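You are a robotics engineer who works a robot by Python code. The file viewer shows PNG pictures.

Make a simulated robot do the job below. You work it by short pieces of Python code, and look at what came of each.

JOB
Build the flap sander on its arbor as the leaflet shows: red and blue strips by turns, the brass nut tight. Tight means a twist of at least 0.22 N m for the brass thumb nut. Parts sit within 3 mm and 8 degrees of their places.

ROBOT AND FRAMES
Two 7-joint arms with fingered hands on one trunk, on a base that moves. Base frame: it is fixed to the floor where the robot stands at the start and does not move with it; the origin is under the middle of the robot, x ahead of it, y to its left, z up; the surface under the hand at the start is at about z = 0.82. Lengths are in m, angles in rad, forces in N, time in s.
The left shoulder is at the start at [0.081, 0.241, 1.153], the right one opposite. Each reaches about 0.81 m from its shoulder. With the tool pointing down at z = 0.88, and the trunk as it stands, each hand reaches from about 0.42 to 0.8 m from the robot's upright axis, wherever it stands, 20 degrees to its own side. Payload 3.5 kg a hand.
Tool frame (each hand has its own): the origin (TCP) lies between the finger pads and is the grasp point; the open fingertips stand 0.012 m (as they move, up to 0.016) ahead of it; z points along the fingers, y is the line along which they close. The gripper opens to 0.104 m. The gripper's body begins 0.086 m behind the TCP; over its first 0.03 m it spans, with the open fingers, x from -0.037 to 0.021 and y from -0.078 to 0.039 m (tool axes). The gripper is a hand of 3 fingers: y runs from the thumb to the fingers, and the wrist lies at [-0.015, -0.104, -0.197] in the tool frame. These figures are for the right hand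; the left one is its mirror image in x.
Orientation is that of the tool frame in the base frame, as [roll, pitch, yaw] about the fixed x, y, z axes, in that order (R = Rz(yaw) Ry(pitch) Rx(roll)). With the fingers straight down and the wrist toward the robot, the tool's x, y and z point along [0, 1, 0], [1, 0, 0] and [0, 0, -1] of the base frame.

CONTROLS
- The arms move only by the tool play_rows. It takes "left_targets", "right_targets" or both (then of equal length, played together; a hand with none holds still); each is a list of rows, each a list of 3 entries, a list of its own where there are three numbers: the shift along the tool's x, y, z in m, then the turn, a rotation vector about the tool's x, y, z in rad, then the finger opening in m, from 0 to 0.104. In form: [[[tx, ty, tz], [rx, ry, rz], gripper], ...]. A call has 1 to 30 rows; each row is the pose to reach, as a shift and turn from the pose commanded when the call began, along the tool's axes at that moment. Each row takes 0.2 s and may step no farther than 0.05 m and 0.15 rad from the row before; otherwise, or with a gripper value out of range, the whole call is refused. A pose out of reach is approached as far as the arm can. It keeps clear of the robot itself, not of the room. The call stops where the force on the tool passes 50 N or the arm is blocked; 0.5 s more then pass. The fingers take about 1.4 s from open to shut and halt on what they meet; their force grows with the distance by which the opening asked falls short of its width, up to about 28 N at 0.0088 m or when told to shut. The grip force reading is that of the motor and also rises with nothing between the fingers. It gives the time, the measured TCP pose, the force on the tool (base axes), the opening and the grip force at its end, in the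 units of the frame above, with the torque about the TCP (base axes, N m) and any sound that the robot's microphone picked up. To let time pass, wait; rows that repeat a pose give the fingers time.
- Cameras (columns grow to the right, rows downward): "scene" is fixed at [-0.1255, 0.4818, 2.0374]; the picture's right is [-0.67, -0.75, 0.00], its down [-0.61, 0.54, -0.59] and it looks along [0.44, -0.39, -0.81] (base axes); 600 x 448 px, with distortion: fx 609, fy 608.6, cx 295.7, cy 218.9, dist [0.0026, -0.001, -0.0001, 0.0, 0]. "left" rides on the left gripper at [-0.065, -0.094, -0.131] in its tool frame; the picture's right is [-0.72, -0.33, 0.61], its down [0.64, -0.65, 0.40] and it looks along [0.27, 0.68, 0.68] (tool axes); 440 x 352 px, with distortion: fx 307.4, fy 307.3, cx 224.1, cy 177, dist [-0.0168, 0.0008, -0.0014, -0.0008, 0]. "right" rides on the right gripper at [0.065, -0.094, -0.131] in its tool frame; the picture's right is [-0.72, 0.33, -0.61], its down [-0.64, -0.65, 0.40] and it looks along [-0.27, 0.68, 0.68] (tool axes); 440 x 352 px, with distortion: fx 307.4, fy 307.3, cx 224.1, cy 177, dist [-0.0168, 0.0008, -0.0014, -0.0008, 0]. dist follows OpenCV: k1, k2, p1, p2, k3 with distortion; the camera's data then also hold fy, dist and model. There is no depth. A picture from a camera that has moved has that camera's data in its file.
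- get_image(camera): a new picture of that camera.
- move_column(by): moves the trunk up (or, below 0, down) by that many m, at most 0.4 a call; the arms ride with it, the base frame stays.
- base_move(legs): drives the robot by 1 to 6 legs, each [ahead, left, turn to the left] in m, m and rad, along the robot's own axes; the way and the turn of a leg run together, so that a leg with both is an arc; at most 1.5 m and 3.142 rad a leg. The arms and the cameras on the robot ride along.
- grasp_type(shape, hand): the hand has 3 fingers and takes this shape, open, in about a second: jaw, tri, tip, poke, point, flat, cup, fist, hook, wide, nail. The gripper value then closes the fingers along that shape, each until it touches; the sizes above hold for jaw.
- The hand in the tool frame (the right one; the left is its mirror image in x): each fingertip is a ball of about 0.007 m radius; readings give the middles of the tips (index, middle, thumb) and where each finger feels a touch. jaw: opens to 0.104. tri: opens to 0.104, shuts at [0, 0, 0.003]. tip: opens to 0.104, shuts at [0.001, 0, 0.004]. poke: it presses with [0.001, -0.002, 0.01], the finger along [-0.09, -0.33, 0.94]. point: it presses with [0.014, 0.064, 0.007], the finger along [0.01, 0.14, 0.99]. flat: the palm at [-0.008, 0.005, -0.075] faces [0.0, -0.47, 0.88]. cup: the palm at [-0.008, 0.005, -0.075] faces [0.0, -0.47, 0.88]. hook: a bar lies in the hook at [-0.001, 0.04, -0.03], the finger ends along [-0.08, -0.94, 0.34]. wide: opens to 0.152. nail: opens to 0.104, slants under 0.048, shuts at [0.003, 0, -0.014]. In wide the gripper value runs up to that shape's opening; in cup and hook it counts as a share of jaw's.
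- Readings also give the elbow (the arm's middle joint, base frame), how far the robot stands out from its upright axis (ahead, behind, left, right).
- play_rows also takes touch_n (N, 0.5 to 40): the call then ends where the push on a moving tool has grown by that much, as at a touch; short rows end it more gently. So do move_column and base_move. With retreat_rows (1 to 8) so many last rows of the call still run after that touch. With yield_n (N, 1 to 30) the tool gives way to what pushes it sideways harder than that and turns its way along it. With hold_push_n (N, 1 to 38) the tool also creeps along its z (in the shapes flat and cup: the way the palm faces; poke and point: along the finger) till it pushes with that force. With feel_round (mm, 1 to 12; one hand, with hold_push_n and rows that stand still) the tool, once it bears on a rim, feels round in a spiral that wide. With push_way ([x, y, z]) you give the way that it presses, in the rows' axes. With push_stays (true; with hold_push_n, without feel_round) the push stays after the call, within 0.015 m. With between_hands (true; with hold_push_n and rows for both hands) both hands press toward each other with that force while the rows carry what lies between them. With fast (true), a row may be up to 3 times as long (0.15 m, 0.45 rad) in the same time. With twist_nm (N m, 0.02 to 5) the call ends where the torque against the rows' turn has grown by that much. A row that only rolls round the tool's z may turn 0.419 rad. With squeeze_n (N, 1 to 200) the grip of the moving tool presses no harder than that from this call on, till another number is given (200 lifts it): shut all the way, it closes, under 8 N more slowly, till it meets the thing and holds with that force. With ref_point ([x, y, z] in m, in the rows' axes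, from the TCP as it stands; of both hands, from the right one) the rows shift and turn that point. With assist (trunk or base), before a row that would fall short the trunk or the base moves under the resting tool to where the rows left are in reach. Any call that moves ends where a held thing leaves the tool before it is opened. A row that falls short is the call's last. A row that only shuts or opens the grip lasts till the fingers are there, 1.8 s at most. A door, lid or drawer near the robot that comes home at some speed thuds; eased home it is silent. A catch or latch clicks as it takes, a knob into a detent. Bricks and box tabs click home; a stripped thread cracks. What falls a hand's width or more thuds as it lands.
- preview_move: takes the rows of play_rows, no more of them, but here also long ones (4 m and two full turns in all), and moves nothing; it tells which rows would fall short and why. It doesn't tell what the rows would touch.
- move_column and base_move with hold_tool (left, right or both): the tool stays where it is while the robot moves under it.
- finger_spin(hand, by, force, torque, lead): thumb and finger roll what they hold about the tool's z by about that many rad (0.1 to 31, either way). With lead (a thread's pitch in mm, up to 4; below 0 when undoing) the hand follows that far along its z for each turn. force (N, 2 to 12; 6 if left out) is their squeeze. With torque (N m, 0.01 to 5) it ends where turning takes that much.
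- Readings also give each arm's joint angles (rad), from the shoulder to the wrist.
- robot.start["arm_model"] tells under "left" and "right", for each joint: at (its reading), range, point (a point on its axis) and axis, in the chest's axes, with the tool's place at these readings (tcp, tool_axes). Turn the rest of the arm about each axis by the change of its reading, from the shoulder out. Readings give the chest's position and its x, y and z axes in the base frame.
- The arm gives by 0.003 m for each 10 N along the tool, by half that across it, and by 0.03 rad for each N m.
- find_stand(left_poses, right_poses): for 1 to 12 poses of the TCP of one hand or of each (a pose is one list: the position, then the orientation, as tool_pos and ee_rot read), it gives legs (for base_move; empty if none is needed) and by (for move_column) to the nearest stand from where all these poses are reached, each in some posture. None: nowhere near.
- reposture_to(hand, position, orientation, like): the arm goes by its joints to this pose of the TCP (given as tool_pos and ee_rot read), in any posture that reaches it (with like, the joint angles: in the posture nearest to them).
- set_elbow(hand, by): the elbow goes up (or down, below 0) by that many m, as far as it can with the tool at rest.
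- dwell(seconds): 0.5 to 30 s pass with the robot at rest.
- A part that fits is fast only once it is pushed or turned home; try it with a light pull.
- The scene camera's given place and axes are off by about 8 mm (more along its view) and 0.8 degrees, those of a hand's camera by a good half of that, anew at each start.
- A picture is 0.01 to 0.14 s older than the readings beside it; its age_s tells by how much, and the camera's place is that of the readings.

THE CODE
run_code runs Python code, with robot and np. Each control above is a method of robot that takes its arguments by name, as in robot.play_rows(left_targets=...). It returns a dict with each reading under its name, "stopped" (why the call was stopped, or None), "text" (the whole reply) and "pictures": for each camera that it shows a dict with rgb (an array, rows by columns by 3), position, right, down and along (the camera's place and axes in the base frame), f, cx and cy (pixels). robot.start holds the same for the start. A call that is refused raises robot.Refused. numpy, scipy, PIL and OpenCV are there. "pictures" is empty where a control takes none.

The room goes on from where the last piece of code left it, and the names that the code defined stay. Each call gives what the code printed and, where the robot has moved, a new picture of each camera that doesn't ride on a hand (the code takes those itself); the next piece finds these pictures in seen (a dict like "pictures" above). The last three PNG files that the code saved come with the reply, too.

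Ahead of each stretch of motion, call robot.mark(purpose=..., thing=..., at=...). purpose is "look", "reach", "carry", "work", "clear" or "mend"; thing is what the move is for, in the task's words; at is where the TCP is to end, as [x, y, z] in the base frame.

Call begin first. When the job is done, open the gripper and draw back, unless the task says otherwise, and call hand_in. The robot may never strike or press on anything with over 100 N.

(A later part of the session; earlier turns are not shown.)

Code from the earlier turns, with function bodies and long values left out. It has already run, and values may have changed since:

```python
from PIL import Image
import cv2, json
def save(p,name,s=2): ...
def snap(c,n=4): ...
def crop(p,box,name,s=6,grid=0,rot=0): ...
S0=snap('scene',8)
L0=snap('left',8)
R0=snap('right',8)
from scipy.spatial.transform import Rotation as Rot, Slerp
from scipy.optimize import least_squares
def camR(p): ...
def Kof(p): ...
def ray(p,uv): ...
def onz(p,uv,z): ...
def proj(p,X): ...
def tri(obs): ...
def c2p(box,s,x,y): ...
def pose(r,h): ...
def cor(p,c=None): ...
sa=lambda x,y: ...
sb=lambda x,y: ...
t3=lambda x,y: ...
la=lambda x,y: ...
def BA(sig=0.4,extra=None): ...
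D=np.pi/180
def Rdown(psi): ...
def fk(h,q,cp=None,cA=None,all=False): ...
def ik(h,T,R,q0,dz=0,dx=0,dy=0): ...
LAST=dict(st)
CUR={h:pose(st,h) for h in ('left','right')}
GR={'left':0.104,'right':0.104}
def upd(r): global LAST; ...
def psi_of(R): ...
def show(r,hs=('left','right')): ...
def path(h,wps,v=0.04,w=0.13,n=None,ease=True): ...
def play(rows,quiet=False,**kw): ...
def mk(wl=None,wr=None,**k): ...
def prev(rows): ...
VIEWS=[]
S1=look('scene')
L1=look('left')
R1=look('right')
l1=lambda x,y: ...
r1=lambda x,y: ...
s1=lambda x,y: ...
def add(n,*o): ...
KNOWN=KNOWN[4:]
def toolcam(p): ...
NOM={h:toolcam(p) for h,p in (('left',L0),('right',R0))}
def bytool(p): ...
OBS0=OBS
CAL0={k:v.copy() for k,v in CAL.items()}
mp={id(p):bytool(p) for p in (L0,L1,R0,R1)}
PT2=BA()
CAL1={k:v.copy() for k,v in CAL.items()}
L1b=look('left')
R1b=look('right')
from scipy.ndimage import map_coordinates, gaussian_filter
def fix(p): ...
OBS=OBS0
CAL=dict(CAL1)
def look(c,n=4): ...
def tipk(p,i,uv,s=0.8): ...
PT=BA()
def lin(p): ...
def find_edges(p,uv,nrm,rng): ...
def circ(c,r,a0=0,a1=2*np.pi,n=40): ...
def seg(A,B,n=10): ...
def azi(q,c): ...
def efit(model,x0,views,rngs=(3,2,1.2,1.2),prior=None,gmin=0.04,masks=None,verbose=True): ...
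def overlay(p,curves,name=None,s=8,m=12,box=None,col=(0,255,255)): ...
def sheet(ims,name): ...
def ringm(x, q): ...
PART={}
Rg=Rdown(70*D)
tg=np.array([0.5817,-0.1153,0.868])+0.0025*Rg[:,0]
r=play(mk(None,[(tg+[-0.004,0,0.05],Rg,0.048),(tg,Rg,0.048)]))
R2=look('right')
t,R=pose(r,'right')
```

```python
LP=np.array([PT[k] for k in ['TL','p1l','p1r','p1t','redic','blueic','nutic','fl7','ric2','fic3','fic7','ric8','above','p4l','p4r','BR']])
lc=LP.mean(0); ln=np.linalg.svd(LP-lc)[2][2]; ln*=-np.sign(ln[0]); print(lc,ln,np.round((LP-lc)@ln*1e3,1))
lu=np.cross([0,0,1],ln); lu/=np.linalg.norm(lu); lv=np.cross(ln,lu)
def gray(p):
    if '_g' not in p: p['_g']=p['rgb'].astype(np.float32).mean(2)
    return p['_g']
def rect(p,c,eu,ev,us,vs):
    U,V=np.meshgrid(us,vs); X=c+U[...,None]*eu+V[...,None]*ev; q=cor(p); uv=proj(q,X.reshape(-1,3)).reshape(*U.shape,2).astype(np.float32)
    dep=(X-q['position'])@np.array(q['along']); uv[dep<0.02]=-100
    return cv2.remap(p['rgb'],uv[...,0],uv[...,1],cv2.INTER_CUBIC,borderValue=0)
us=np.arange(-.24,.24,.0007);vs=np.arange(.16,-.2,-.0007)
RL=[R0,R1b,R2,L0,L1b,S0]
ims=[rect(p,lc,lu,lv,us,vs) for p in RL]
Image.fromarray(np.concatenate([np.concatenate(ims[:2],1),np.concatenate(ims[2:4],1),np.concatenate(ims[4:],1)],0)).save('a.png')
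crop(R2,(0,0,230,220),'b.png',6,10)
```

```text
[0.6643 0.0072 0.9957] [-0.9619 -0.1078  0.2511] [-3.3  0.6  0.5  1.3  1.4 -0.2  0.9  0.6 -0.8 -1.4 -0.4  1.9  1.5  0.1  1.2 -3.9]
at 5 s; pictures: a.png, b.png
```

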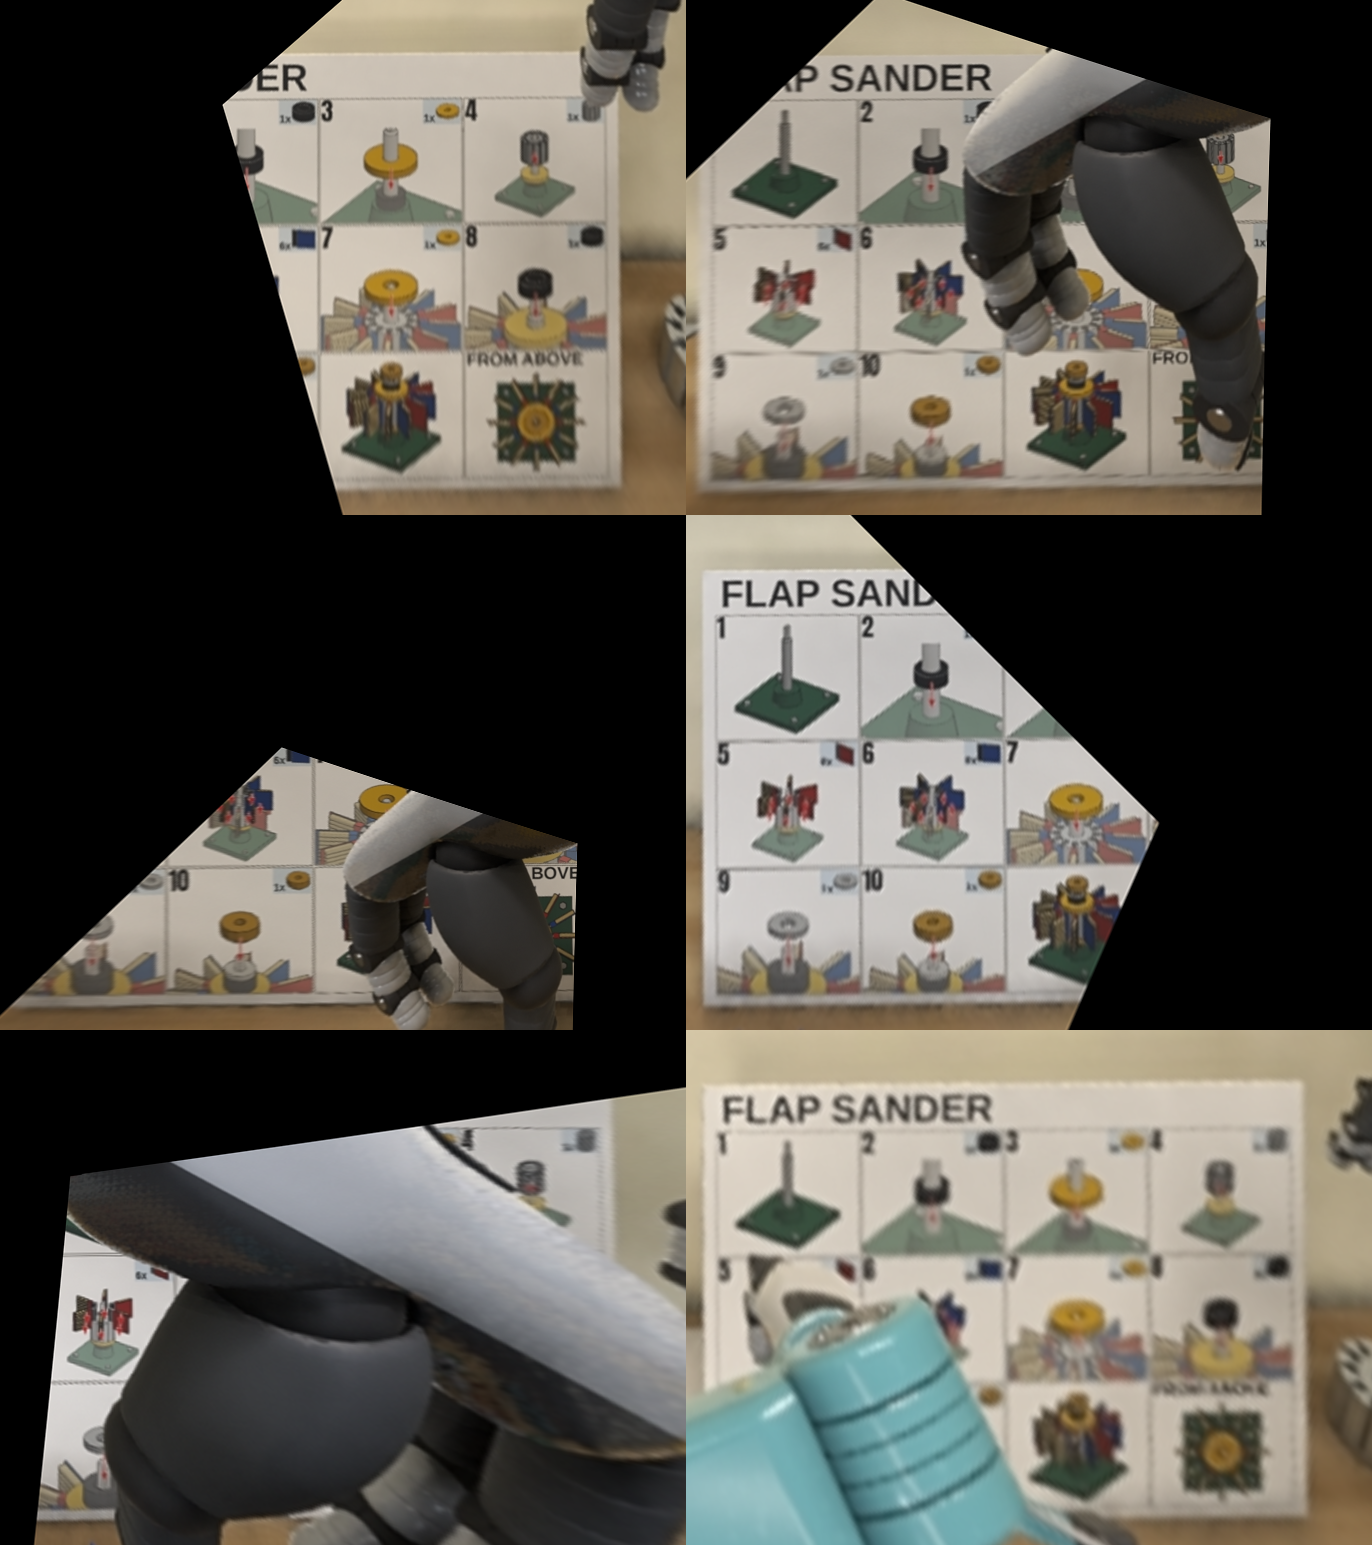

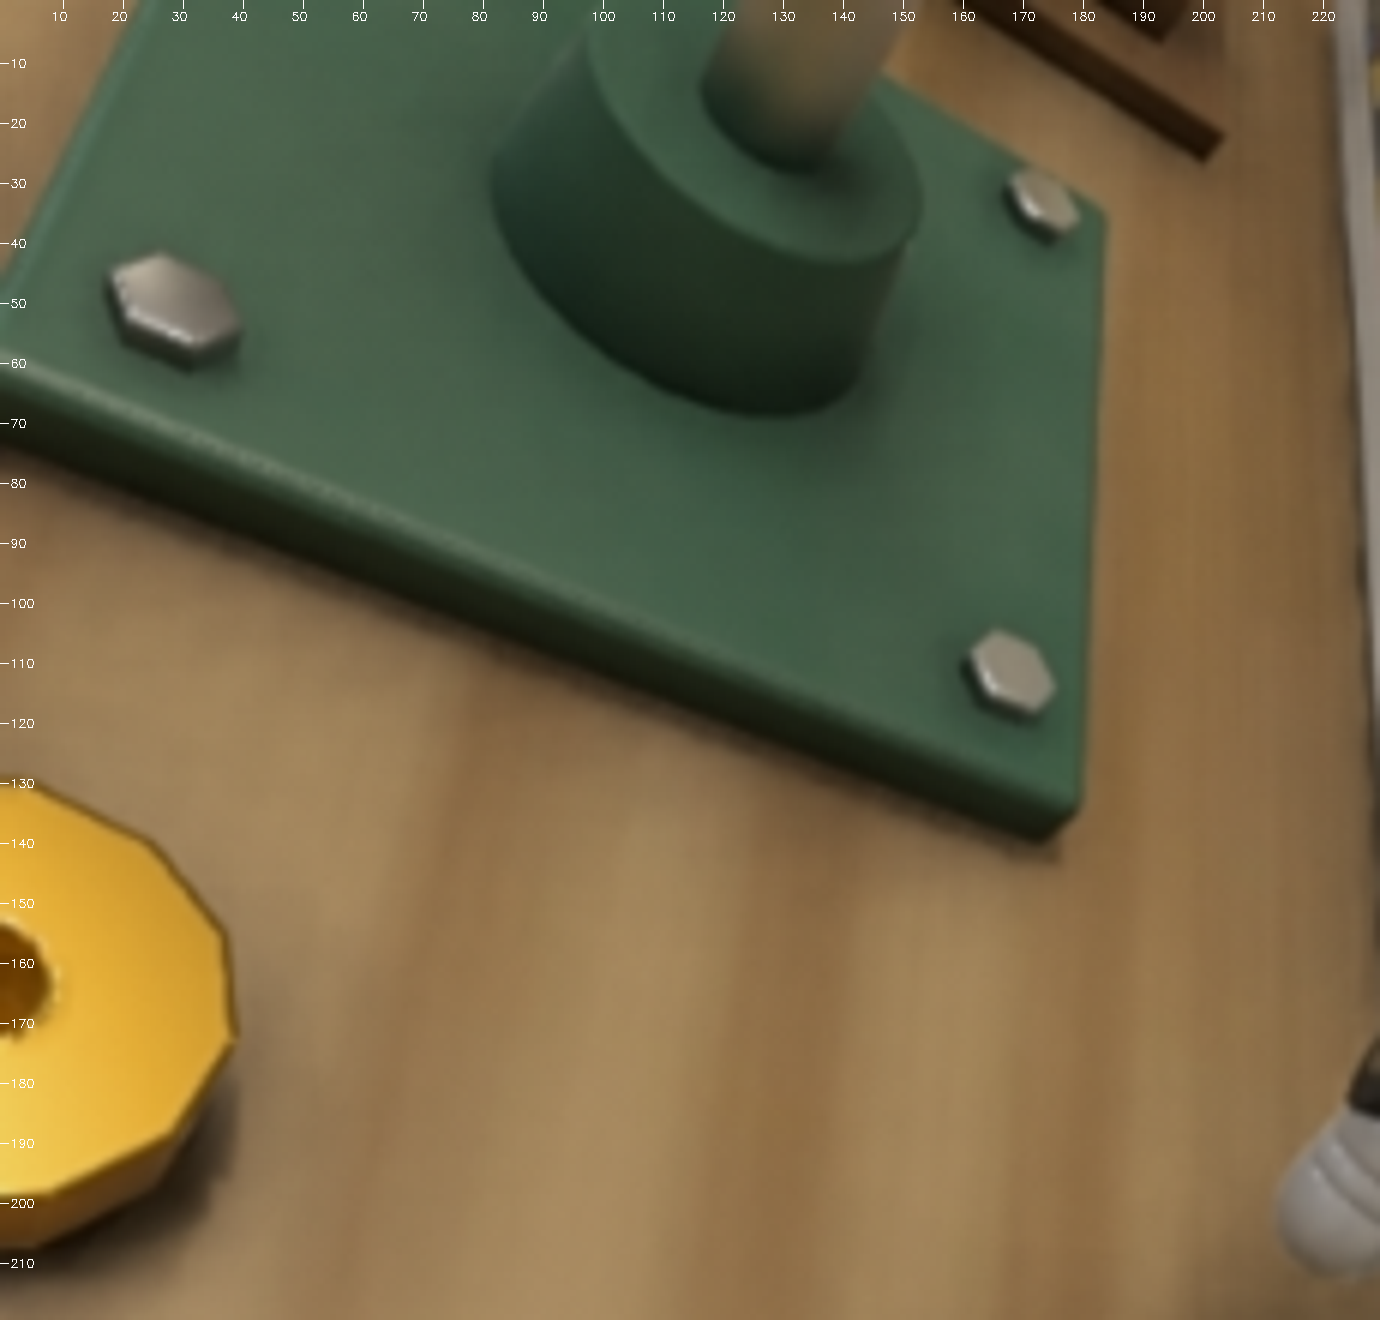

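```python
from scipy.sparse import lil_matrix
res=0.0007
def subpix(M):
    j,i=np.unravel_index(M.argmax(),M.shape)
    if j in(0,M.shape[0]-1) or i in(0,M.shape[1]-1): return None,0
    dx=.5*(M[j,i-1]-M[j,i+1])/(M[j,i-1]-2*M[j,i]+M[j,i+1]); dy=.5*(M[j-1,i]-M[j+1,i])/(M[j-1,i]-2*M[j,i]+M[j+1,i])
    return np.array([i+dx,j+dy]),M[j,i]
RL=[R0,R1b,R2,L0,L1b,S1]
def leafmatch(RL,hs=16,sr=12):
    ims=[cv2.GaussianBlur(rect(p,lc,lu,lv,us,vs).astype(np.float32),(0,0),1.0) for p in RL]
    out={};used=[]
    for ri in (3,0,1,2):
        g=ims[ri].mean(2); m=cv2.erode((g>3).astype(np.uint8),np.ones((2*hs+5,)*2)); m[:60]=0;m[470:]=0;m[:,:30]=0;m[:,605:]=0
        cs=cv2.goodFeaturesToTrack(g,150,0.02,22,mask=m,blockSize=15)
        for c in cs.reshape(-1,2).astype(int):
            if any(np.abs(c-u).max()<20 for u in used): continue
            T=ims[ri][c[1]-hs:c[1]+hs+1,c[0]-hs:c[0]+hs+1]; o=[]
            for k,im in enumerate(ims):
                if k==ri: o.append((k,c.astype(float))); continue
                if c.min()-hs-sr<0: continue
                W=im[c[1]-hs-sr:c[1]+hs+sr+1,c[0]-hs-sr:c[0]+hs+sr+1]
                d,s=subpix(cv2.matchTemplate(W,T,cv2.TM_CCOEFF_NORMED))
                if s>0.93: o.append((k,c+d-sr))
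            if len(o)>=2:
                used.append(c); out['lf%d'%len(out)]=[(RL[k],proj(cor(RL[k]),lc+(us[0]+d[0]*res)*lu+(vs[0]-d[1]*res)*lv)) for k,d in o]
    return out
LM=leafmatch(RL); print(len(LM),[sum(any(p is q for p,_ in v) for v in LM.values()) for q in RL])
# hex bolt centres by edge fitting on a plane
def hexm(x,q):
    a=x[3]+np.arange(7)*np.pi/3; V=np.c_[x[0]+x[4]*np.cos(a),x[1]+x[4]*np.sin(a),np.full(7,x[2])]
    return [seg(V[i]+.15*(V[i+1]-V[i]),V[i]+.85*(V[i+1]-V[i]),3) for i in range(6)]
r2=lambda x,y:c2p((0,0),6,x,y)
MAN={k:[(S1 if p is S0 else p,uv) for p,uv in v] for k,v in OBS.items() if k in('bolt1','bolt2','bolt3','nut','flA','flB','ringA','ringB','washer','hub','atop','r1','r2','r3','r4','r5','r6','b2','b3')}
MAN['bolt1'].append((R2,r2(1045,201)));MAN['bolt2'].append((R2,r2(174,299)));MAN['bolt4']=[(R1,r1(686,873)),(R2,r2(1013,670))]
MAN['ringA'].append((R2,t3(561,783)))
# L1/R1 and L1b/R1b are nearly the same poses but kept apart
def VP(p): return p.setdefault('dv',np.zeros(6))
def cor(p,c=None,dv=None):
    c=CAL[p['cam']] if c is None else c
    R=camR(p); q=dict(p); pos=np.array(p['position'])+R@c[:3]; R2_=R@Rot.from_rotvec(c[3:]).as_matrix()
    dv=p.get('dv') if dv is None else dv
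    if dv is not None and p['cam']!='scene':
        t=np.array(p['read'][p['cam']+'_tool_pos']); dR=Rot.from_rotvec(dv[3:]).as_matrix(); pos=t+dv[:3]+dR@(pos-t); R2_=dR@R2_
    q['position']=pos; q['right'],q['down'],q['along']=R2_.T; q['done']=True; return q
TIPS=[(p,pose(p['read'],p['cam'])[1].T@(X-pose(p['read'],p['cam'])[0]),uv,s) for p,X,uv,s in KNOWN[2:]]
def tool_of(p,dv=None):
    t,R=pose(p['read'],p['cam']); dv=VP(p) if dv is None else dv; return t+dv[:3],Rot.from_rotvec(dv[3:]).as_matrix()@R
def BA2(O,st_=0.001,sr_=0.002,sig=0.3):
    names=list(O); X0=np.array([tri([(cor(p),uv) for p,uv in O[n]])[0] for n in names]); cams=['scene','left','right']
    views={}
    for i,n in enumerate(names):
        for p,uv in O[n]: views.setdefault(id(p),[p,[],[]]); views[id(p)][1].append(i); views[id(p)][2].append(uv)
    hv=[v[0] for v in views.values() if v[0]['cam']!='scene']; ix={id(p):18+6*i for i,p in enumerate(hv)}; n0=18+6*len(hv)
    lf=[i for i,n in enumerate(names) if n.startswith('lf')]; bo=[names.index('bolt%d'%i) for i in (1,3,2,4)]
    def f(x):
        C={c:x[6*i:6*i+6] for i,c in enumerate(cams)}; X=x[n0+3:].reshape(-1,3); r=[]; pl=x[n0:n0+3]
        for p,ii,uv in views.values(): r.append(((proj(cor(p,C[p['cam']],x[ix[id(p)]:ix[id(p)]+6] if id(p) in ix else np.zeros(6)),X[ii])-np.array(uv))/sig).ravel())
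        for p,ft,uv,s in TIPS:
            t,R=pose(p['read'],p['cam']); r.append((proj(cor(p,C[p['cam']],np.zeros(6)),t+R@ft)-uv)/1.0)
        r.append(C['scene']/np.array([.006,.006,.012,.01,.01,.01]))
        for c in cams[1:]: r.append(C[c]/np.array([.003,.003,.005,.005,.005,.005]))
        r.append((x[18:n0].reshape(-1,6)/np.array([st_]*3+[sr_]*3)).ravel())
        d=X[lf]-lc; r.append((d@ln-pl[0]-pl[1]*(d@lu)-pl[2]*(d@lv))/0.0001)
        B=X[bo]; r.append((B[:,2]-B[:,2].mean())/0.00005); r.append((B[0]+B[2]-B[1]-B[3])[:2]/0.0001); e1=B[0]-B[2];e2=B[1]-B[3]
        r.append(np.array([e1[0]-e2[1],e1[1]+e2[0]])/0.0001)
        r.append((X[names.index('atop')]-B.mean(0))[:2]/0.0005)
        return np.concatenate(r)
    s=least_squares(f,np.r_[np.concatenate([CAL[c] for c in cams]),np.concatenate([VP(p) for p in hv]),np.zeros(3),X0.ravel()],loss='soft_l1',x_scale=0.001,max_nfev=15)
    for i,c in enumerate(cams): CAL[c]=s.x[6*i:6*i+6]
    for p in hv: p['dv']=s.x[ix[id(p)]:ix[id(p)]+6]
    sd=np.sqrt(np.diag(np.linalg.inv(s.jac.T@s.jac))); print('rms',np.sqrt(np.mean(s.fun**2)))
    for i,c in enumerate(cams): print(c,CAL[c],sd[6*i:6*i+6])
    for p in hv: print(p['cam'],p['read']['time_s'],'dv',p['dv']*1e3,'given-nominal',(p['given']['position']-p['position'])*1e3,Rot.from_matrix(camR(p['given'])@camR(p).T).as_rotvec()*1e3)
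    return dict(zip(names,s.x[n0+3:].reshape(-1,3))),s.x[n0:n0+3]
import time; t0=time.time()
PT,pl=BA2({**MAN,**LM}); print(time.time()-t0,pl)
for k in MAN: v=PT[k];print(k,v,[np.round(proj(cor(p),v)-uv,1).tolist() for p,uv in MAN[k]])
```

```text
118 [55, 72, 24, 83, 11, 91]
rms 0.8628122987490789
scene [ 0.0039 -0.0014 -0.0074 -0.0056 -0.0002  0.0098] [0.0031 0.0026 0.0034 0.0019 0.0023 0.0026]
left [-0.0038 -0.0029 -0.0024 -0.0017  0.0103  0.0079] [0.0006 0.0007 0.0013 0.0027 0.0021 0.0027]
right [-0.0003 -0.0009  0.0078  0.0033  0.0049  0.0046] [0.0006 0.0007 0.0013 0.0026 0.0022 0.0024]
left 0.0 dv [-0.118   0.0148 -0.0425  0.2893 -0.3207 -0.6284] given-nominal [0. 0. 0.] [ 0. -0.  0.]
left 3.1 dv [ 0.0284 -0.0427  0.054  -0.0274 -0.0842  0.4394] given-nominal [-3.1724 -2.146   0.8988] [-0.5684 -3.4847  0.2269]
right 3.1 dv [0.0463 0.4225 0.1625 0.0533 0.0211 0.1048] given-nominal [1.1029 1.2084 1.4919] [ 3.1975 -0.6823 -1.4774]
right 5.1 dv [ 0.8111 -1.3737  0.1348  0.3439  0.2103 -0.639 ] given-nominal [ 1.7341 -1.2787  1.0919] [ 3.2502 -0.618  -0.1207]
right 0.0 dv [-0.211   0.3858 -0.1959 -0.1324 -0.8999  0.191 ] given-nominal [ 0. -0.  0.] [ 0. -0.  0.]
right 3.6 dv [-0.3672  0.2499 -0.2612  0.0978 -0.1006 -0.478 ] given-nominal [1.0341 1.3213 1.3919] [ 2.5222 -0.8266 -1.1767]
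left 3.6 dv [-0.5119  0.1756 -0.2404  0.209  -0.0733 -0.4243] given-nominal [-2.4932 -1.9087  0.289 ] [ 3.0724 -4.1822 -1.3824]
25.341680765151978 [ 0.0006 -0.0052 -0.0041]
bolt1 [0.5388 0.082  0.8329] [[0.0, 0.1], [0.1, -0.1], [-0.2, -0.0], [0.1, -0.1], [-0.0, -0.7]]
hub [ 0.698  -0.2706  0.8725] [[0.0, 0.1], [0.0, 0.0]]
washer [ 0.5971 -0.1862  0.8221] [[0.1, 0.1], [0.1, -0.0], [0.1, 0.0]]
ringA [ 0.5814 -0.1157  0.8331] [[0.3, -0.1], [0.9, 0.2], [0.1, -0.2], [-0.0, -0.0]]
r1 [0.4286 0.1516 0.8741] [[-0.2, 0.0], [-0.2, 0.2], [-0.6, 0.1], [-0.3, -0.1]]
r2 [0.4246 0.1878 0.8743] [[0.0, -0.1], [0.2, -0.1], [0.0, 0.1]]
r3 [0.4202 0.225  0.8742] [[0.0, 0.2], [-0.2, -0.2], [0.1, -0.2]]
r4 [0.4157 0.2613 0.8753] [[0.2, -0.2], [0.1, -0.6], [0.2, 0.1]]
r5 [0.4109 0.2987 0.8758] [[-0.0, 0.0], [0.1, -0.0]]
r6 [0.406  0.3353 0.8774] [[0.2, 0.1], [-0.1, -0.1]]
b2 [0.5118 0.1982 0.8726] [[-0.1, 0.3], [-0.3, -0.3], [0.1, -0.3]]
b3 [0.5055 0.2348 0.8751] [[-0.5, -0.4], [0.2, -0.0], [0.1, -0.0]]
bolt2 [ 0.458  -0.0207  0.8329] [[0.1, -0.3], [-0.1, 0.2], [-0.0, -0.0], [0.1, 0.0]]
bolt3 [0.447  0.0707 0.8329] [[0.3, -0.4], [-0.3, 0.1], [-0.0, 0.1]]
nut [ 0.4713 -0.0972  0.8352] [[0.1, -0.0], [0.0, 0.1], [-0.0, 0.0]]
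flA [ 0.4989 -0.1957  0.8265] [[0.1, 0.0], [-0.0, 0.0]]
flB [ 0.4787 -0.2961  0.8272] [[0.0, -0.1], [0.1, 0.0]]
ringB [ 0.5953 -0.2869  0.8324] [[0.2, 0.2], [-0.2, 0.1]]
atop [0.4983 0.0304 0.9687] [[0.3, 0.4], [0.2, -0.0]]
bolt4 [ 0.5497 -0.0096  0.8329] [[0.0, 0.1], [-0.1, -0.1]]
at 5 s; pictures: none, as the robot has not moved
```

```python
CUR['right']=tool_of(R2); CUR['left']=tool_of(L1b)
def blend(A,B,k): return A[0]+k*(B[0]-A[0]),A[1]@Rot.from_rotvec(k*Rot.from_matrix(A[1].T@B[1]).as_rotvec()).as_matrix()
def play(rows,quiet=False,reset=False,gain=0.25,**kw):
    global LAST
    r=robot.play_rows(**{h+'_targets':x for h,x in rows.items()},**kw); LAST=r
    for h,x in rows.items():
        GR[h]=x[-1][2]; t,R=CUR[h]; pred=(t+R@np.array(x[-1][0]),R@Rot.from_rotvec(x[-1][1]).as_matrix()); meas=pose(r,h)
        far=np.linalg.norm(pred[0]-meas[0])>0.004
        big=np.linalg.norm(x[-1][0])>0.03
        if r['stopped'] or reset or far or 'hold_push_n' in kw or 'yield_n' in kw: CUR[h]=meas
        else: CUR[h]=blend(pred,meas,gain if big else 0)
        if not quiet: print(h,'meas-pred mm',np.round((meas[0]-pred[0])*1e3,1),'mrad',np.round(Rot.from_matrix(meas[1]@pred[1].T).as_rotvec()*1e3,1),'CUR',CUR[h][0])
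    if not quiet: show(r,tuple(rows))
    return r
def look(c,n=4):
    p=snap(c,n); p['cam']=c; p['read']={k:v for k,v in LAST.items() if k not in('pictures','text','arm_model')}; VIEWS.append(fix(p))
    if c!='scene':
        t,R=pose(p['read'],c); p['dv']=np.r_[CUR[c][0]-t,Rot.from_matrix(CUR[c][1]@R.T).as_rotvec()]
    return p
def hold(h,g,n=1): return [[[0,0,0],[0,0,0],g] for _ in range(n)]
def touches(r): return [l for l in r['text'].split('\n') if 'touch' in l or 'feel' in l]
tg=np.array([0.5814,-0.1157,0.8332])+0.0025*Rg[:,0]
rows=path('right',[(tg,Rg,0.046)],v=0.012); rows.append([rows[-1][0],rows[-1][1],0.0]); rows.append(rows[-1])
r=play({'right':rows},squeeze_n=10); print(r['right_fingertips'])
R3=look('right'); save(R3,'a.png',3)
```

```text
right meas-pred mm [ 0.9 -0.1  1.6] mrad [1.9 3.6 0.5] CUR [ 0.5793 -0.1149  0.8336]
t 7.9 stopped None
  right [ 0.58   -0.1149  0.8348] psi 70.0 z [-0.0036  0.0019 -1.    ] F [0.7, 0.1, -0.1] M [0.04, -0.02, -0.01] w 0.0239 g 6.9
   left_mean force: [-0.18, 0.08, -0.33] | right_mean force: [-0.02, 0.19, 0.41] | right_touch: [[0.0054, 0.015, 0.0039], [-0.0093, 0.0148, 0.0035], [-0.0009, -0.0149, 0.0026]] | right joints allow a turn about the tool's z of: [2.269, -0.873]
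[[0.0069, 0.0201, 0.0038], [-0.0108, 0.0201, 0.0049], [-0.0006, -0.0199, 0.0032]]
at 8 s; pictures: scene, a.png
```

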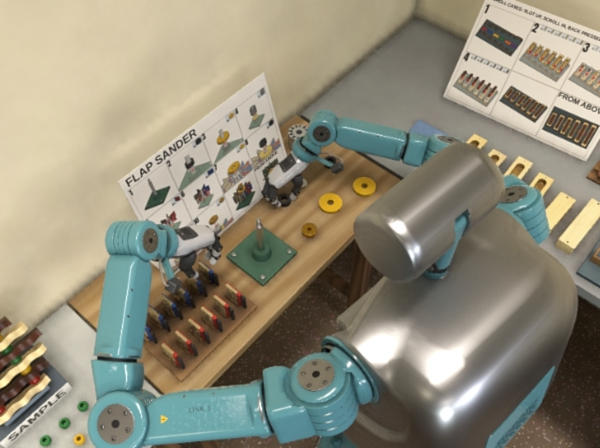

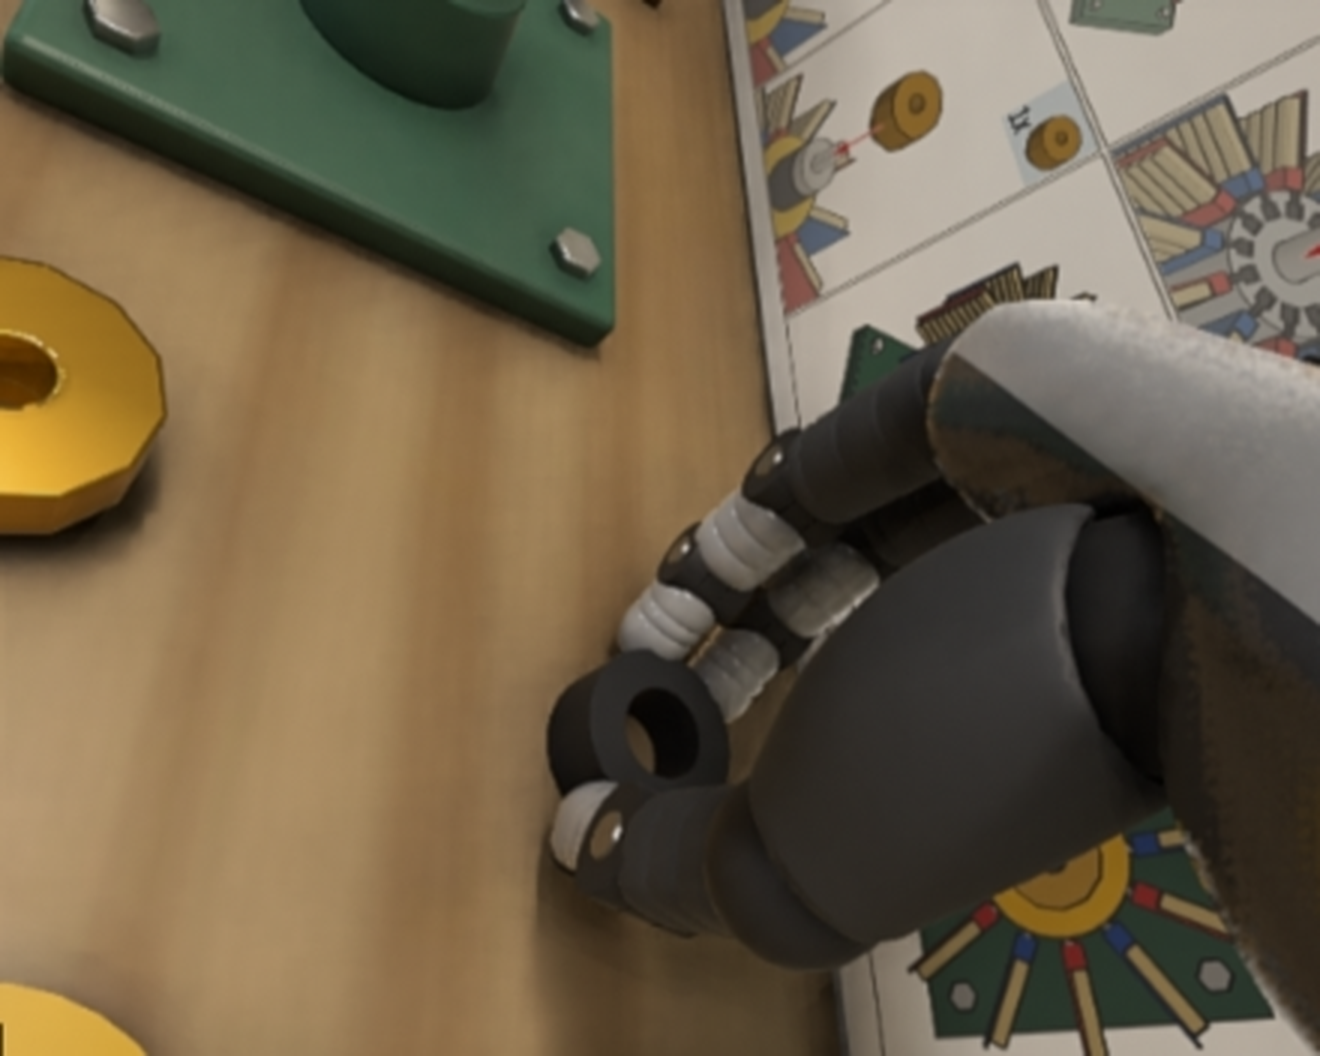

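```python
AX=np.array([0.4984,0.0306]); ZTOP=0.9687
def ringtop(x,q): return [circ(x[:3],x[3],n=48),circ(x[:3],x[4],n=32)]
x0=np.array([0.5814,-0.1157,0.833,.015,.0078])
x=efit(ringtop,x0,[R3],prior=lambda x:np.r_[(x[2]-.833)/.0002,(x[3:]-x0[3:])/.001],gmin=0.02)
t,R=CUR['right']; INH=R.T@(x[:3]-t); print('ring top centre in tool',INH)
a1=overlay(R3,ringtop(x,None))
tg=np.r_[AX,ZTOP+0.012+0.008]-Rg@INH
robot.mark(purpose='carry',thing='black spacer',at=[*map(float,tg[:2]),0.90])
r=play(mk(None,[(t+[-0.004,0.002,0.05],Rg,0),((0.545,-0.05,0.985),Rg,0),(tg+[0.004,-0.008,0.008],Rg,0),(tg,Rg,0)],v=0.035))
R4=look('right');L4=look('left'); print(r['right_fingertips'])
def held(x,R=None):
    t,R=CUR['right']; return t+R@x
c=held(INH)
cv=[circ(c,.015),circ(c,.0078),circ([*AX,ZTOP],.0045),circ([*AX,ZTOP-.022],.007)]
sheet([a1,overlay(R4,cv,m=25),overlay(L4,cv,m=25)],'a.png'); save(R4,'b.png',2)
```

```text
fit [ 0.582  -0.1143  0.833   0.0158  0.0083] n 57 mad 0.07
ring top centre in tool [-0.0024  0.0015  0.0006]
right meas-pred mm [0.6 2.8 1.1] mrad [-0.8  2.4  0.5] CUR [0.4958 0.0307 0.9896]
t 10.1 stopped None
  right [0.4962 0.0328 0.9904] psi 70.0 z [-0.0024 -0.0008 -1.    ] F [-1.1, 0.0, 0.6] M [-0.03, -0.03, 0.03] w 0.0237 g 7.5
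   right_touch: [[0.0047, 0.0144, 0.0026], [-0.0085, 0.0149, 0.0033], [-0.0012, -0.016, 0.0029]] | right joints allow a turn about the tool's z of: [2.793, -1.571]
[[0.0057, 0.0191, 0.0035], [-0.0114, 0.0191, 0.0038], [-0.0001, -0.0211, 0.0028]]
at 10 s; pictures: scene, b.png
```

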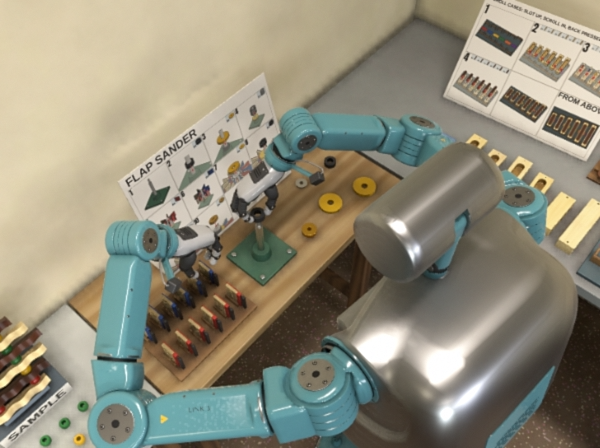

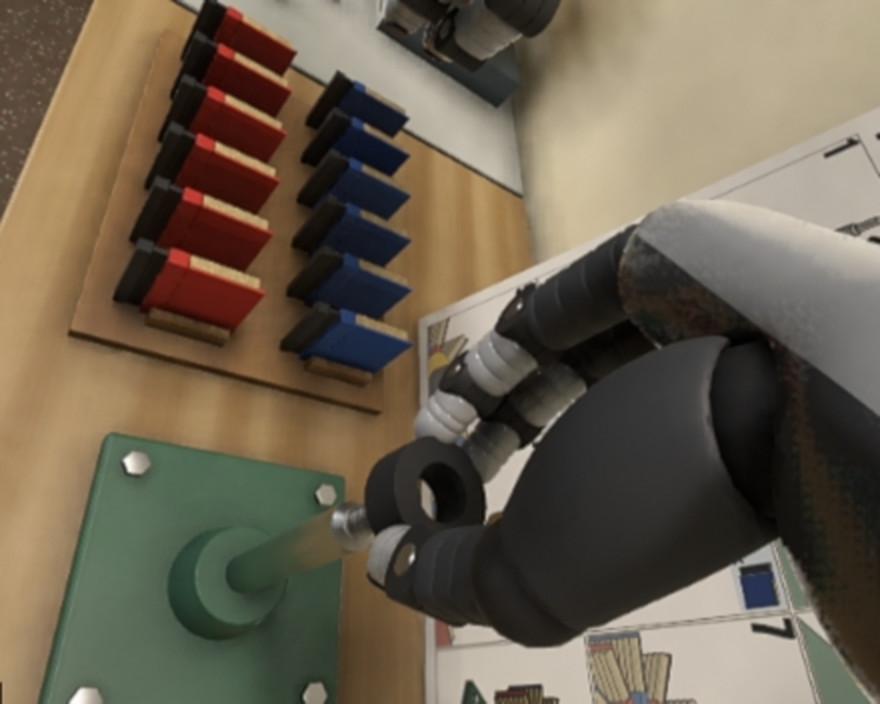

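View /workdir/runs/start0/a.png

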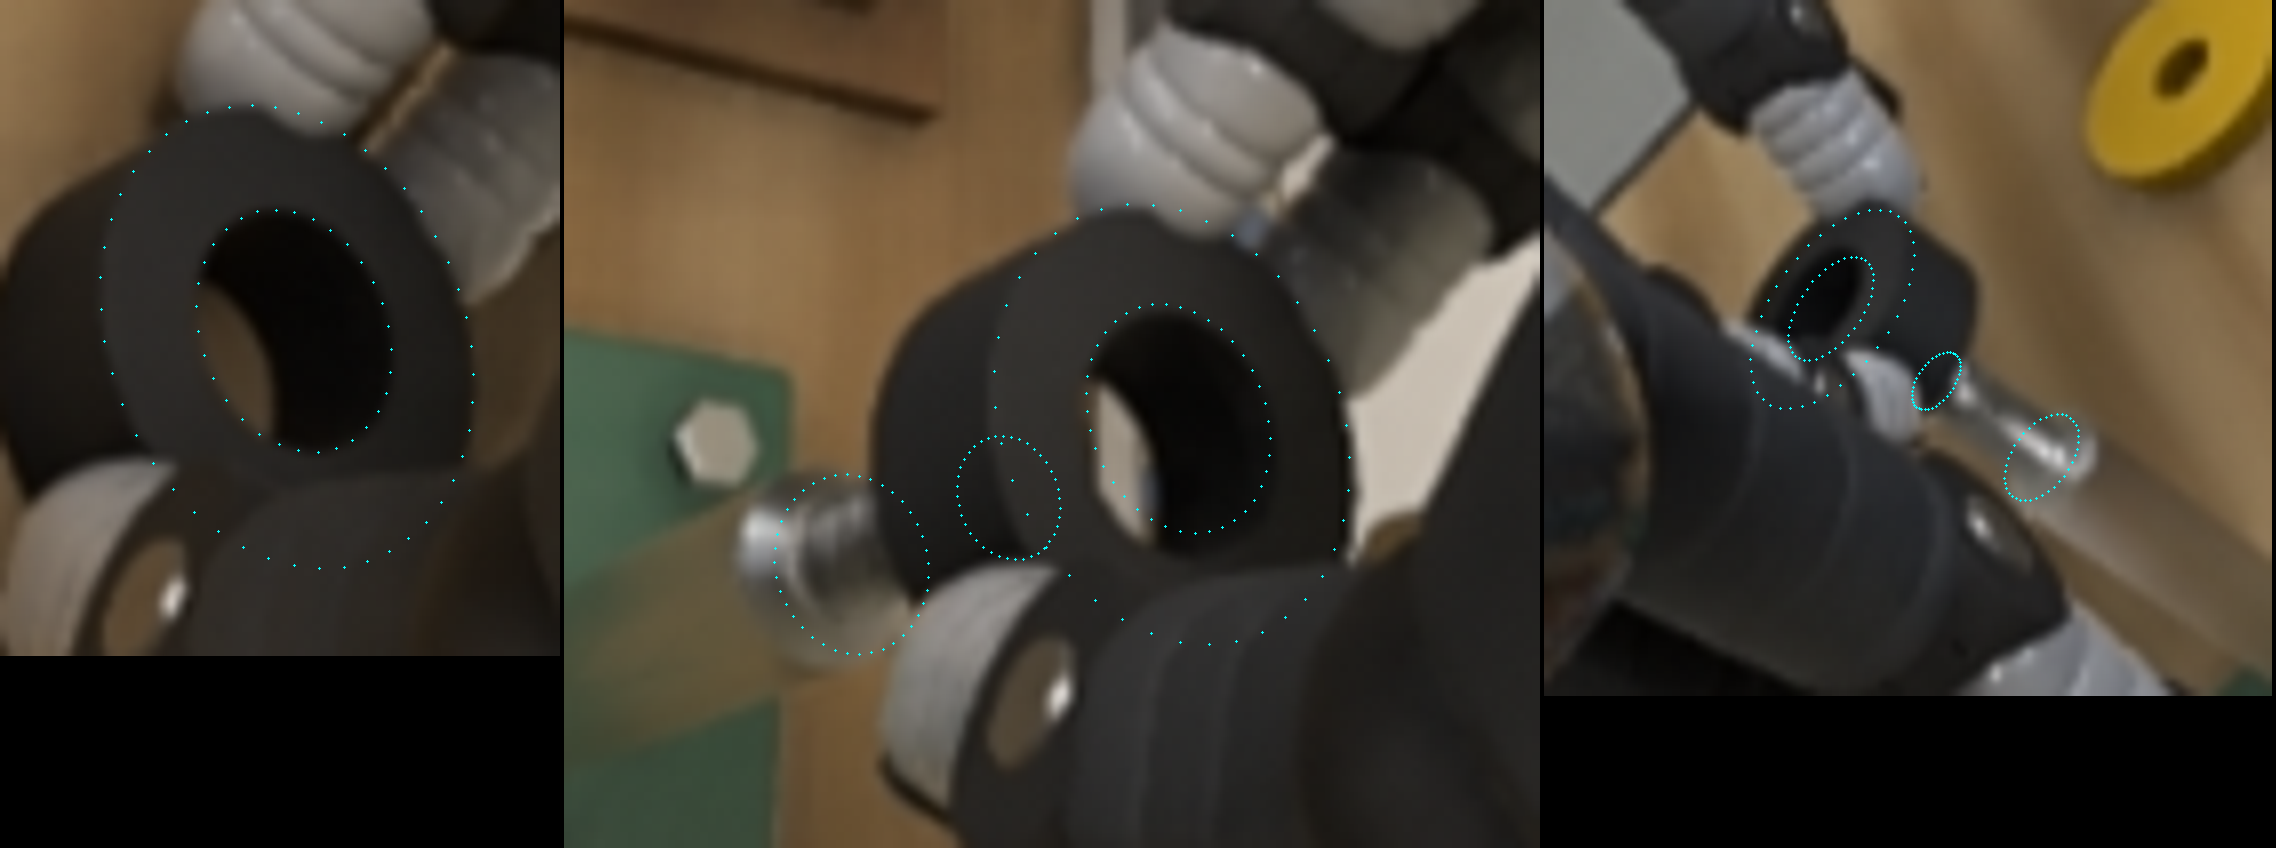

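```python
def sheet(ims,name):
    H=max(i.shape[0] for i in ims); im=Image.fromarray(np.concatenate([np.pad(i,((0,H-i.shape[0]),(0,4),(0,0))) for i in ims],1))
    if im.width>1900: im=im.resize((1900,int(im.height*1900/im.width)),Image.LANCZOS)
    im.save(name)
def sil(q,c,r,z0,z1,n=8):
    d=np.hypot(*(q['position'][:2]-c[:2])); a=azi(q,c); b=np.arccos(r/d)
    return [seg([c[0]+r*np.cos(a+s*b),c[1]+r*np.sin(a+s*b),z0],[c[0]+r*np.cos(a+s*b),c[1]+r*np.sin(a+s*b),z1],n) for s in(1,-1)]
def platem(x,q,parts=('bolt','boss','shaft','edge')):
    # cx,cy,yaw,bolt off,bolt z,hex r,hex ang,boss r0,boss z0,boss r1,boss z1,shaft r,half,edge z
    c=x[:2];th=x[2];e1=np.array([np.cos(th),np.sin(th)]);e2=np.array([-e1[1],e1[0]]);L=[];a=azi(q,c)
    if 'bolt' in parts:
        for i in(1,-1):
            for j in(1,-1): L+=hexm(np.r_[c+x[3]*(i*e1+j*e2),x[4],x[6],x[5]],q)
    if 'boss' in parts: L+=[circ([*c,x[8]],x[7],a-1.2,a+1.2,14),circ([*c,x[10]],x[9],a-1.3,a+1.3,14),circ([*c,x[10]],x[11],a-1.2,a+1.2,6)]
    if 'shaft' in parts: L+=sil(q,c,x[11],0.86,0.94)
    if 'edge' in parts:
        for n_,t_ in((e1,e2),(-e1,e2),(e2,e1),(-e2,e1)):
            if (q['position'][:2]-(AX+0.06*n_))@n_<0: L.append(seg([*(c+x[12]*n_-.055*t_),x[13]],[*(c+x[12]*n_+.055*t_),x[13]],12))
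    return L
th0=np.arctan2(*(PT['bolt1']-PT['bolt3'])[1::-1]); print(th0/D)
PX=np.array([*AX,th0,0.0462,0.8329,0.0048,th0,0.021,0.830,0.018,0.850,0.007,0.06,0.829])
sheet([overlay(p,platem(PX,cor(p)),s=5,m=8) for p in (R1b,R4,L4)],'a.png')
overlay(R2,platem(PX,cor(R2)),'b.png',s=6,box=(0,0,200,150));
```

```text
7.062806951712875
at 10 s; pictures: a.png, b.png
```

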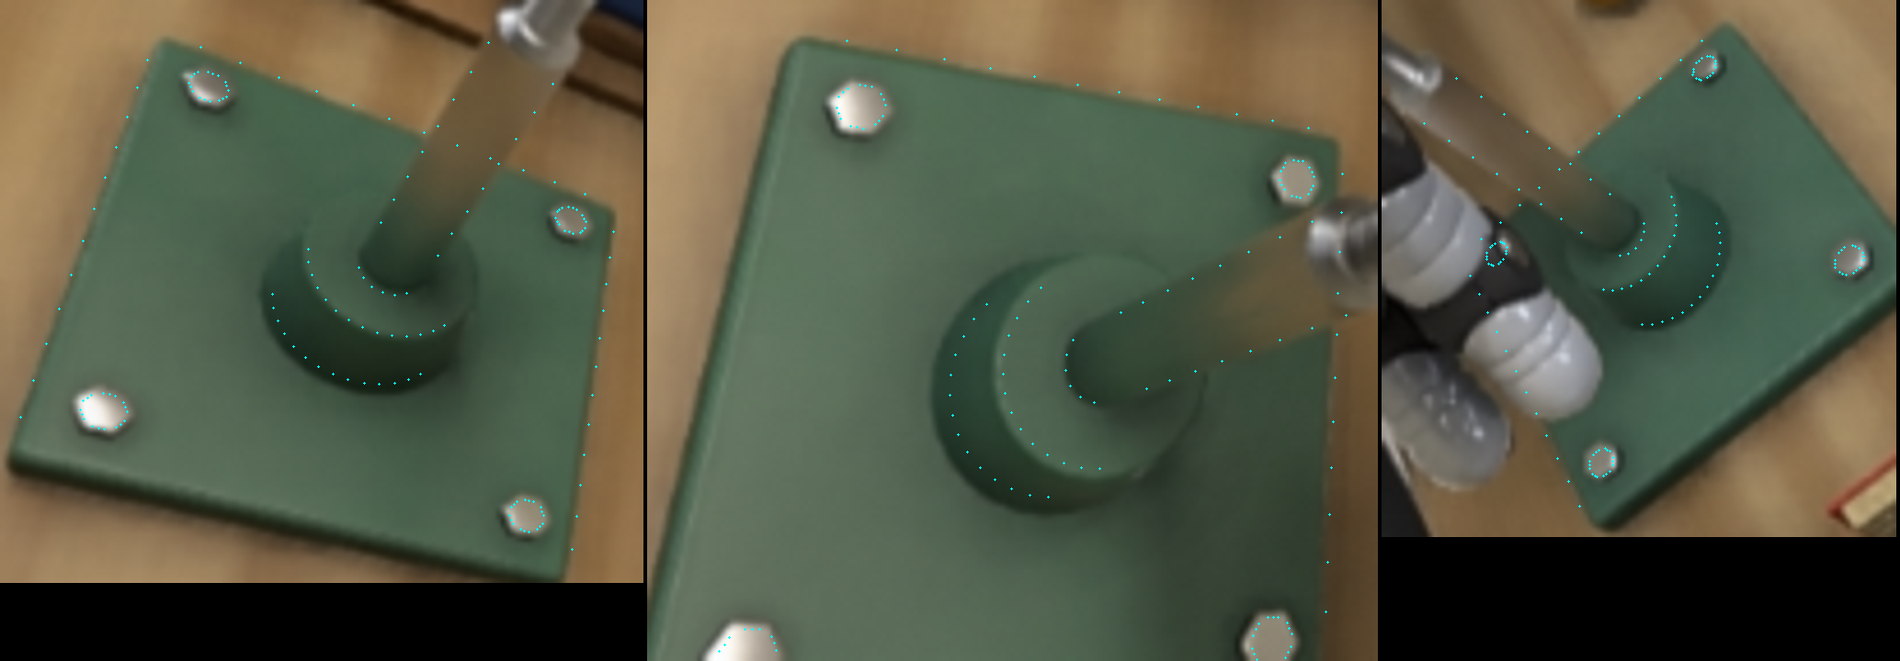

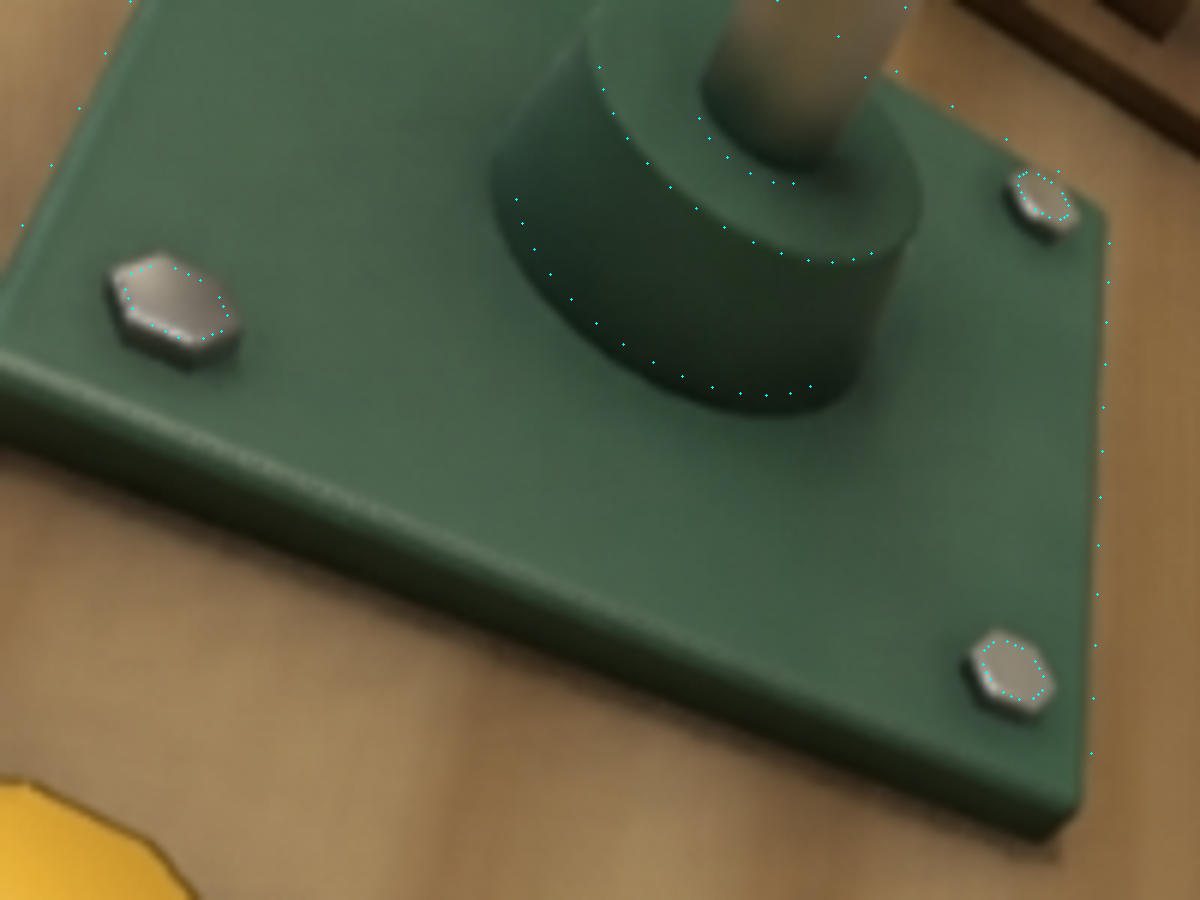

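```python
def polymask(poly):
    m=np.ones((352,440),np.uint8); cv2.fillPoly(m,[np.array(poly,np.int32)],0)
    return lambda uv: m[np.clip(uv[:,1].round().astype(int),0,351),np.clip(uv[:,0].round().astype(int),0,439)].astype(float)
mL=polymask([(0,100),(150,115),(200,145),(225,175),(247,205),(240,222),(228,232),(215,250),(272,255),(272,300),(0,352)])
x0=np.array([*AX,th0,0.0462,0.8329,0.0058,th0,0.0235,0.830,0.0195,0.852,0.007,0.059,0.829])
PX=efit(platem,x0,[R1b,R2,R4,L4],masks=[None,None,None,mL],prior=lambda x:(x-x0)/np.array([.003,.003,.05,.003,.003,.002,.2]+[.004]*7),gmin=0.02,rngs=(2,1.5,1.2,1))
def register(p,model,mask=None,st_=0.0007,sr_=0.002,rngs=(2.5,1.5,1),gmin=0.02):
    dv0=VP(p).copy(); dv=dv0.copy(); L=model(cor(p)); X=np.concatenate([l[0] for l in L]);T=np.concatenate([l[1] for l in L])
    for rng in rngs:
        q=cor(p,None,dv); uv=proj(q,X); t=proj(q,X+1e-4*T)-uv; t/=np.linalg.norm(t,axis=1)[:,None]; nr=np.c_[-t[:,1],t[:,0]]
        d,g=find_edges(p,uv,nr,rng); w=np.clip((g-gmin)/0.08,0,1)*(mask(uv) if mask else 1); e=uv+d[:,None]*nr
        def f(dv):
            r=((proj(cor(p,None,dv),X)-e)*nr).sum(1)*w/0.3; r=np.sign(r)*np.sqrt(np.log1p(r*r))*0.6
            return np.r_[r,(dv-dv0)/np.array([st_]*3+[sr_]*3)]
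        s=least_squares(f,dv,x_scale=1e-3); dv=s.x
    sd=np.sqrt(np.diag(np.linalg.inv(s.jac.T@s.jac)))
    print('register',p['cam'],np.round((dv-dv0)*1e3,2),'sd',np.round(sd*1e3,2),'n',int((w>.3).sum())); p['dv']=dv; return dv
register(R4,lambda q:platem(PX,q)); register(L4,lambda q:platem(PX,q),mL)
def heldring(x,q):
    c=x[:3];a=azi(q,c); return [circ(c,x[3],a+1.5,a+4.8,30),circ(c,x[4],n=32),circ(c-[0,0,x[5]],x[3],a-1.4,a+1.4,20)]
x0=np.r_[held(INH),.0157,.008,.0125]
mR=polymask([(180,262),(250,259),(260,352),(180,352)]); mL4=polymask([(100,90),(165,125),(178,128),(186,140),(180,160),(100,160)])
x=efit(heldring,x0,[R4,L4],prior=lambda x:(x-x0)/np.array([.003]*3+[.001]*3),masks=[mR,mL4],gmin=0.02)
sheet([overlay(p,heldring(x,cor(p))+sil(cor(p),PX[:2],.0045,.95,.968),m=20) for p in(R4,L4)],'a.png')
t,R=tool_of(R4); print('axis',PX[:2],'ring in tool',R.T@(x[:3]-t),t)
```

```text
fit [0.4983 0.0303 0.1212 0.0461 0.8332 0.0057 0.1063 0.0239 0.8298 0.0198 0.8526 0.0078 0.0598 0.8282] n 478 mad 0.21
register right [ 0.16 -0.24  0.49  0.69  0.25  0.69] sd [0.26 0.25 0.37 1.62 1.65 1.26] n 113
register left [ 0.32 -0.29 -0.3   0.98 -0.51  0.48] sd [0.41 0.43 0.54 1.49 1.62 1.56] n 111
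fit [0.4986 0.0303 0.9901 0.0152 0.0077 0.0152] n 105 mad 0.17
axis [0.4983 0.0303] ring in tool [-0.0026  0.0007 -0.0001] [0.4959 0.0305 0.9901]
at 10 s; pictures: a.png
```

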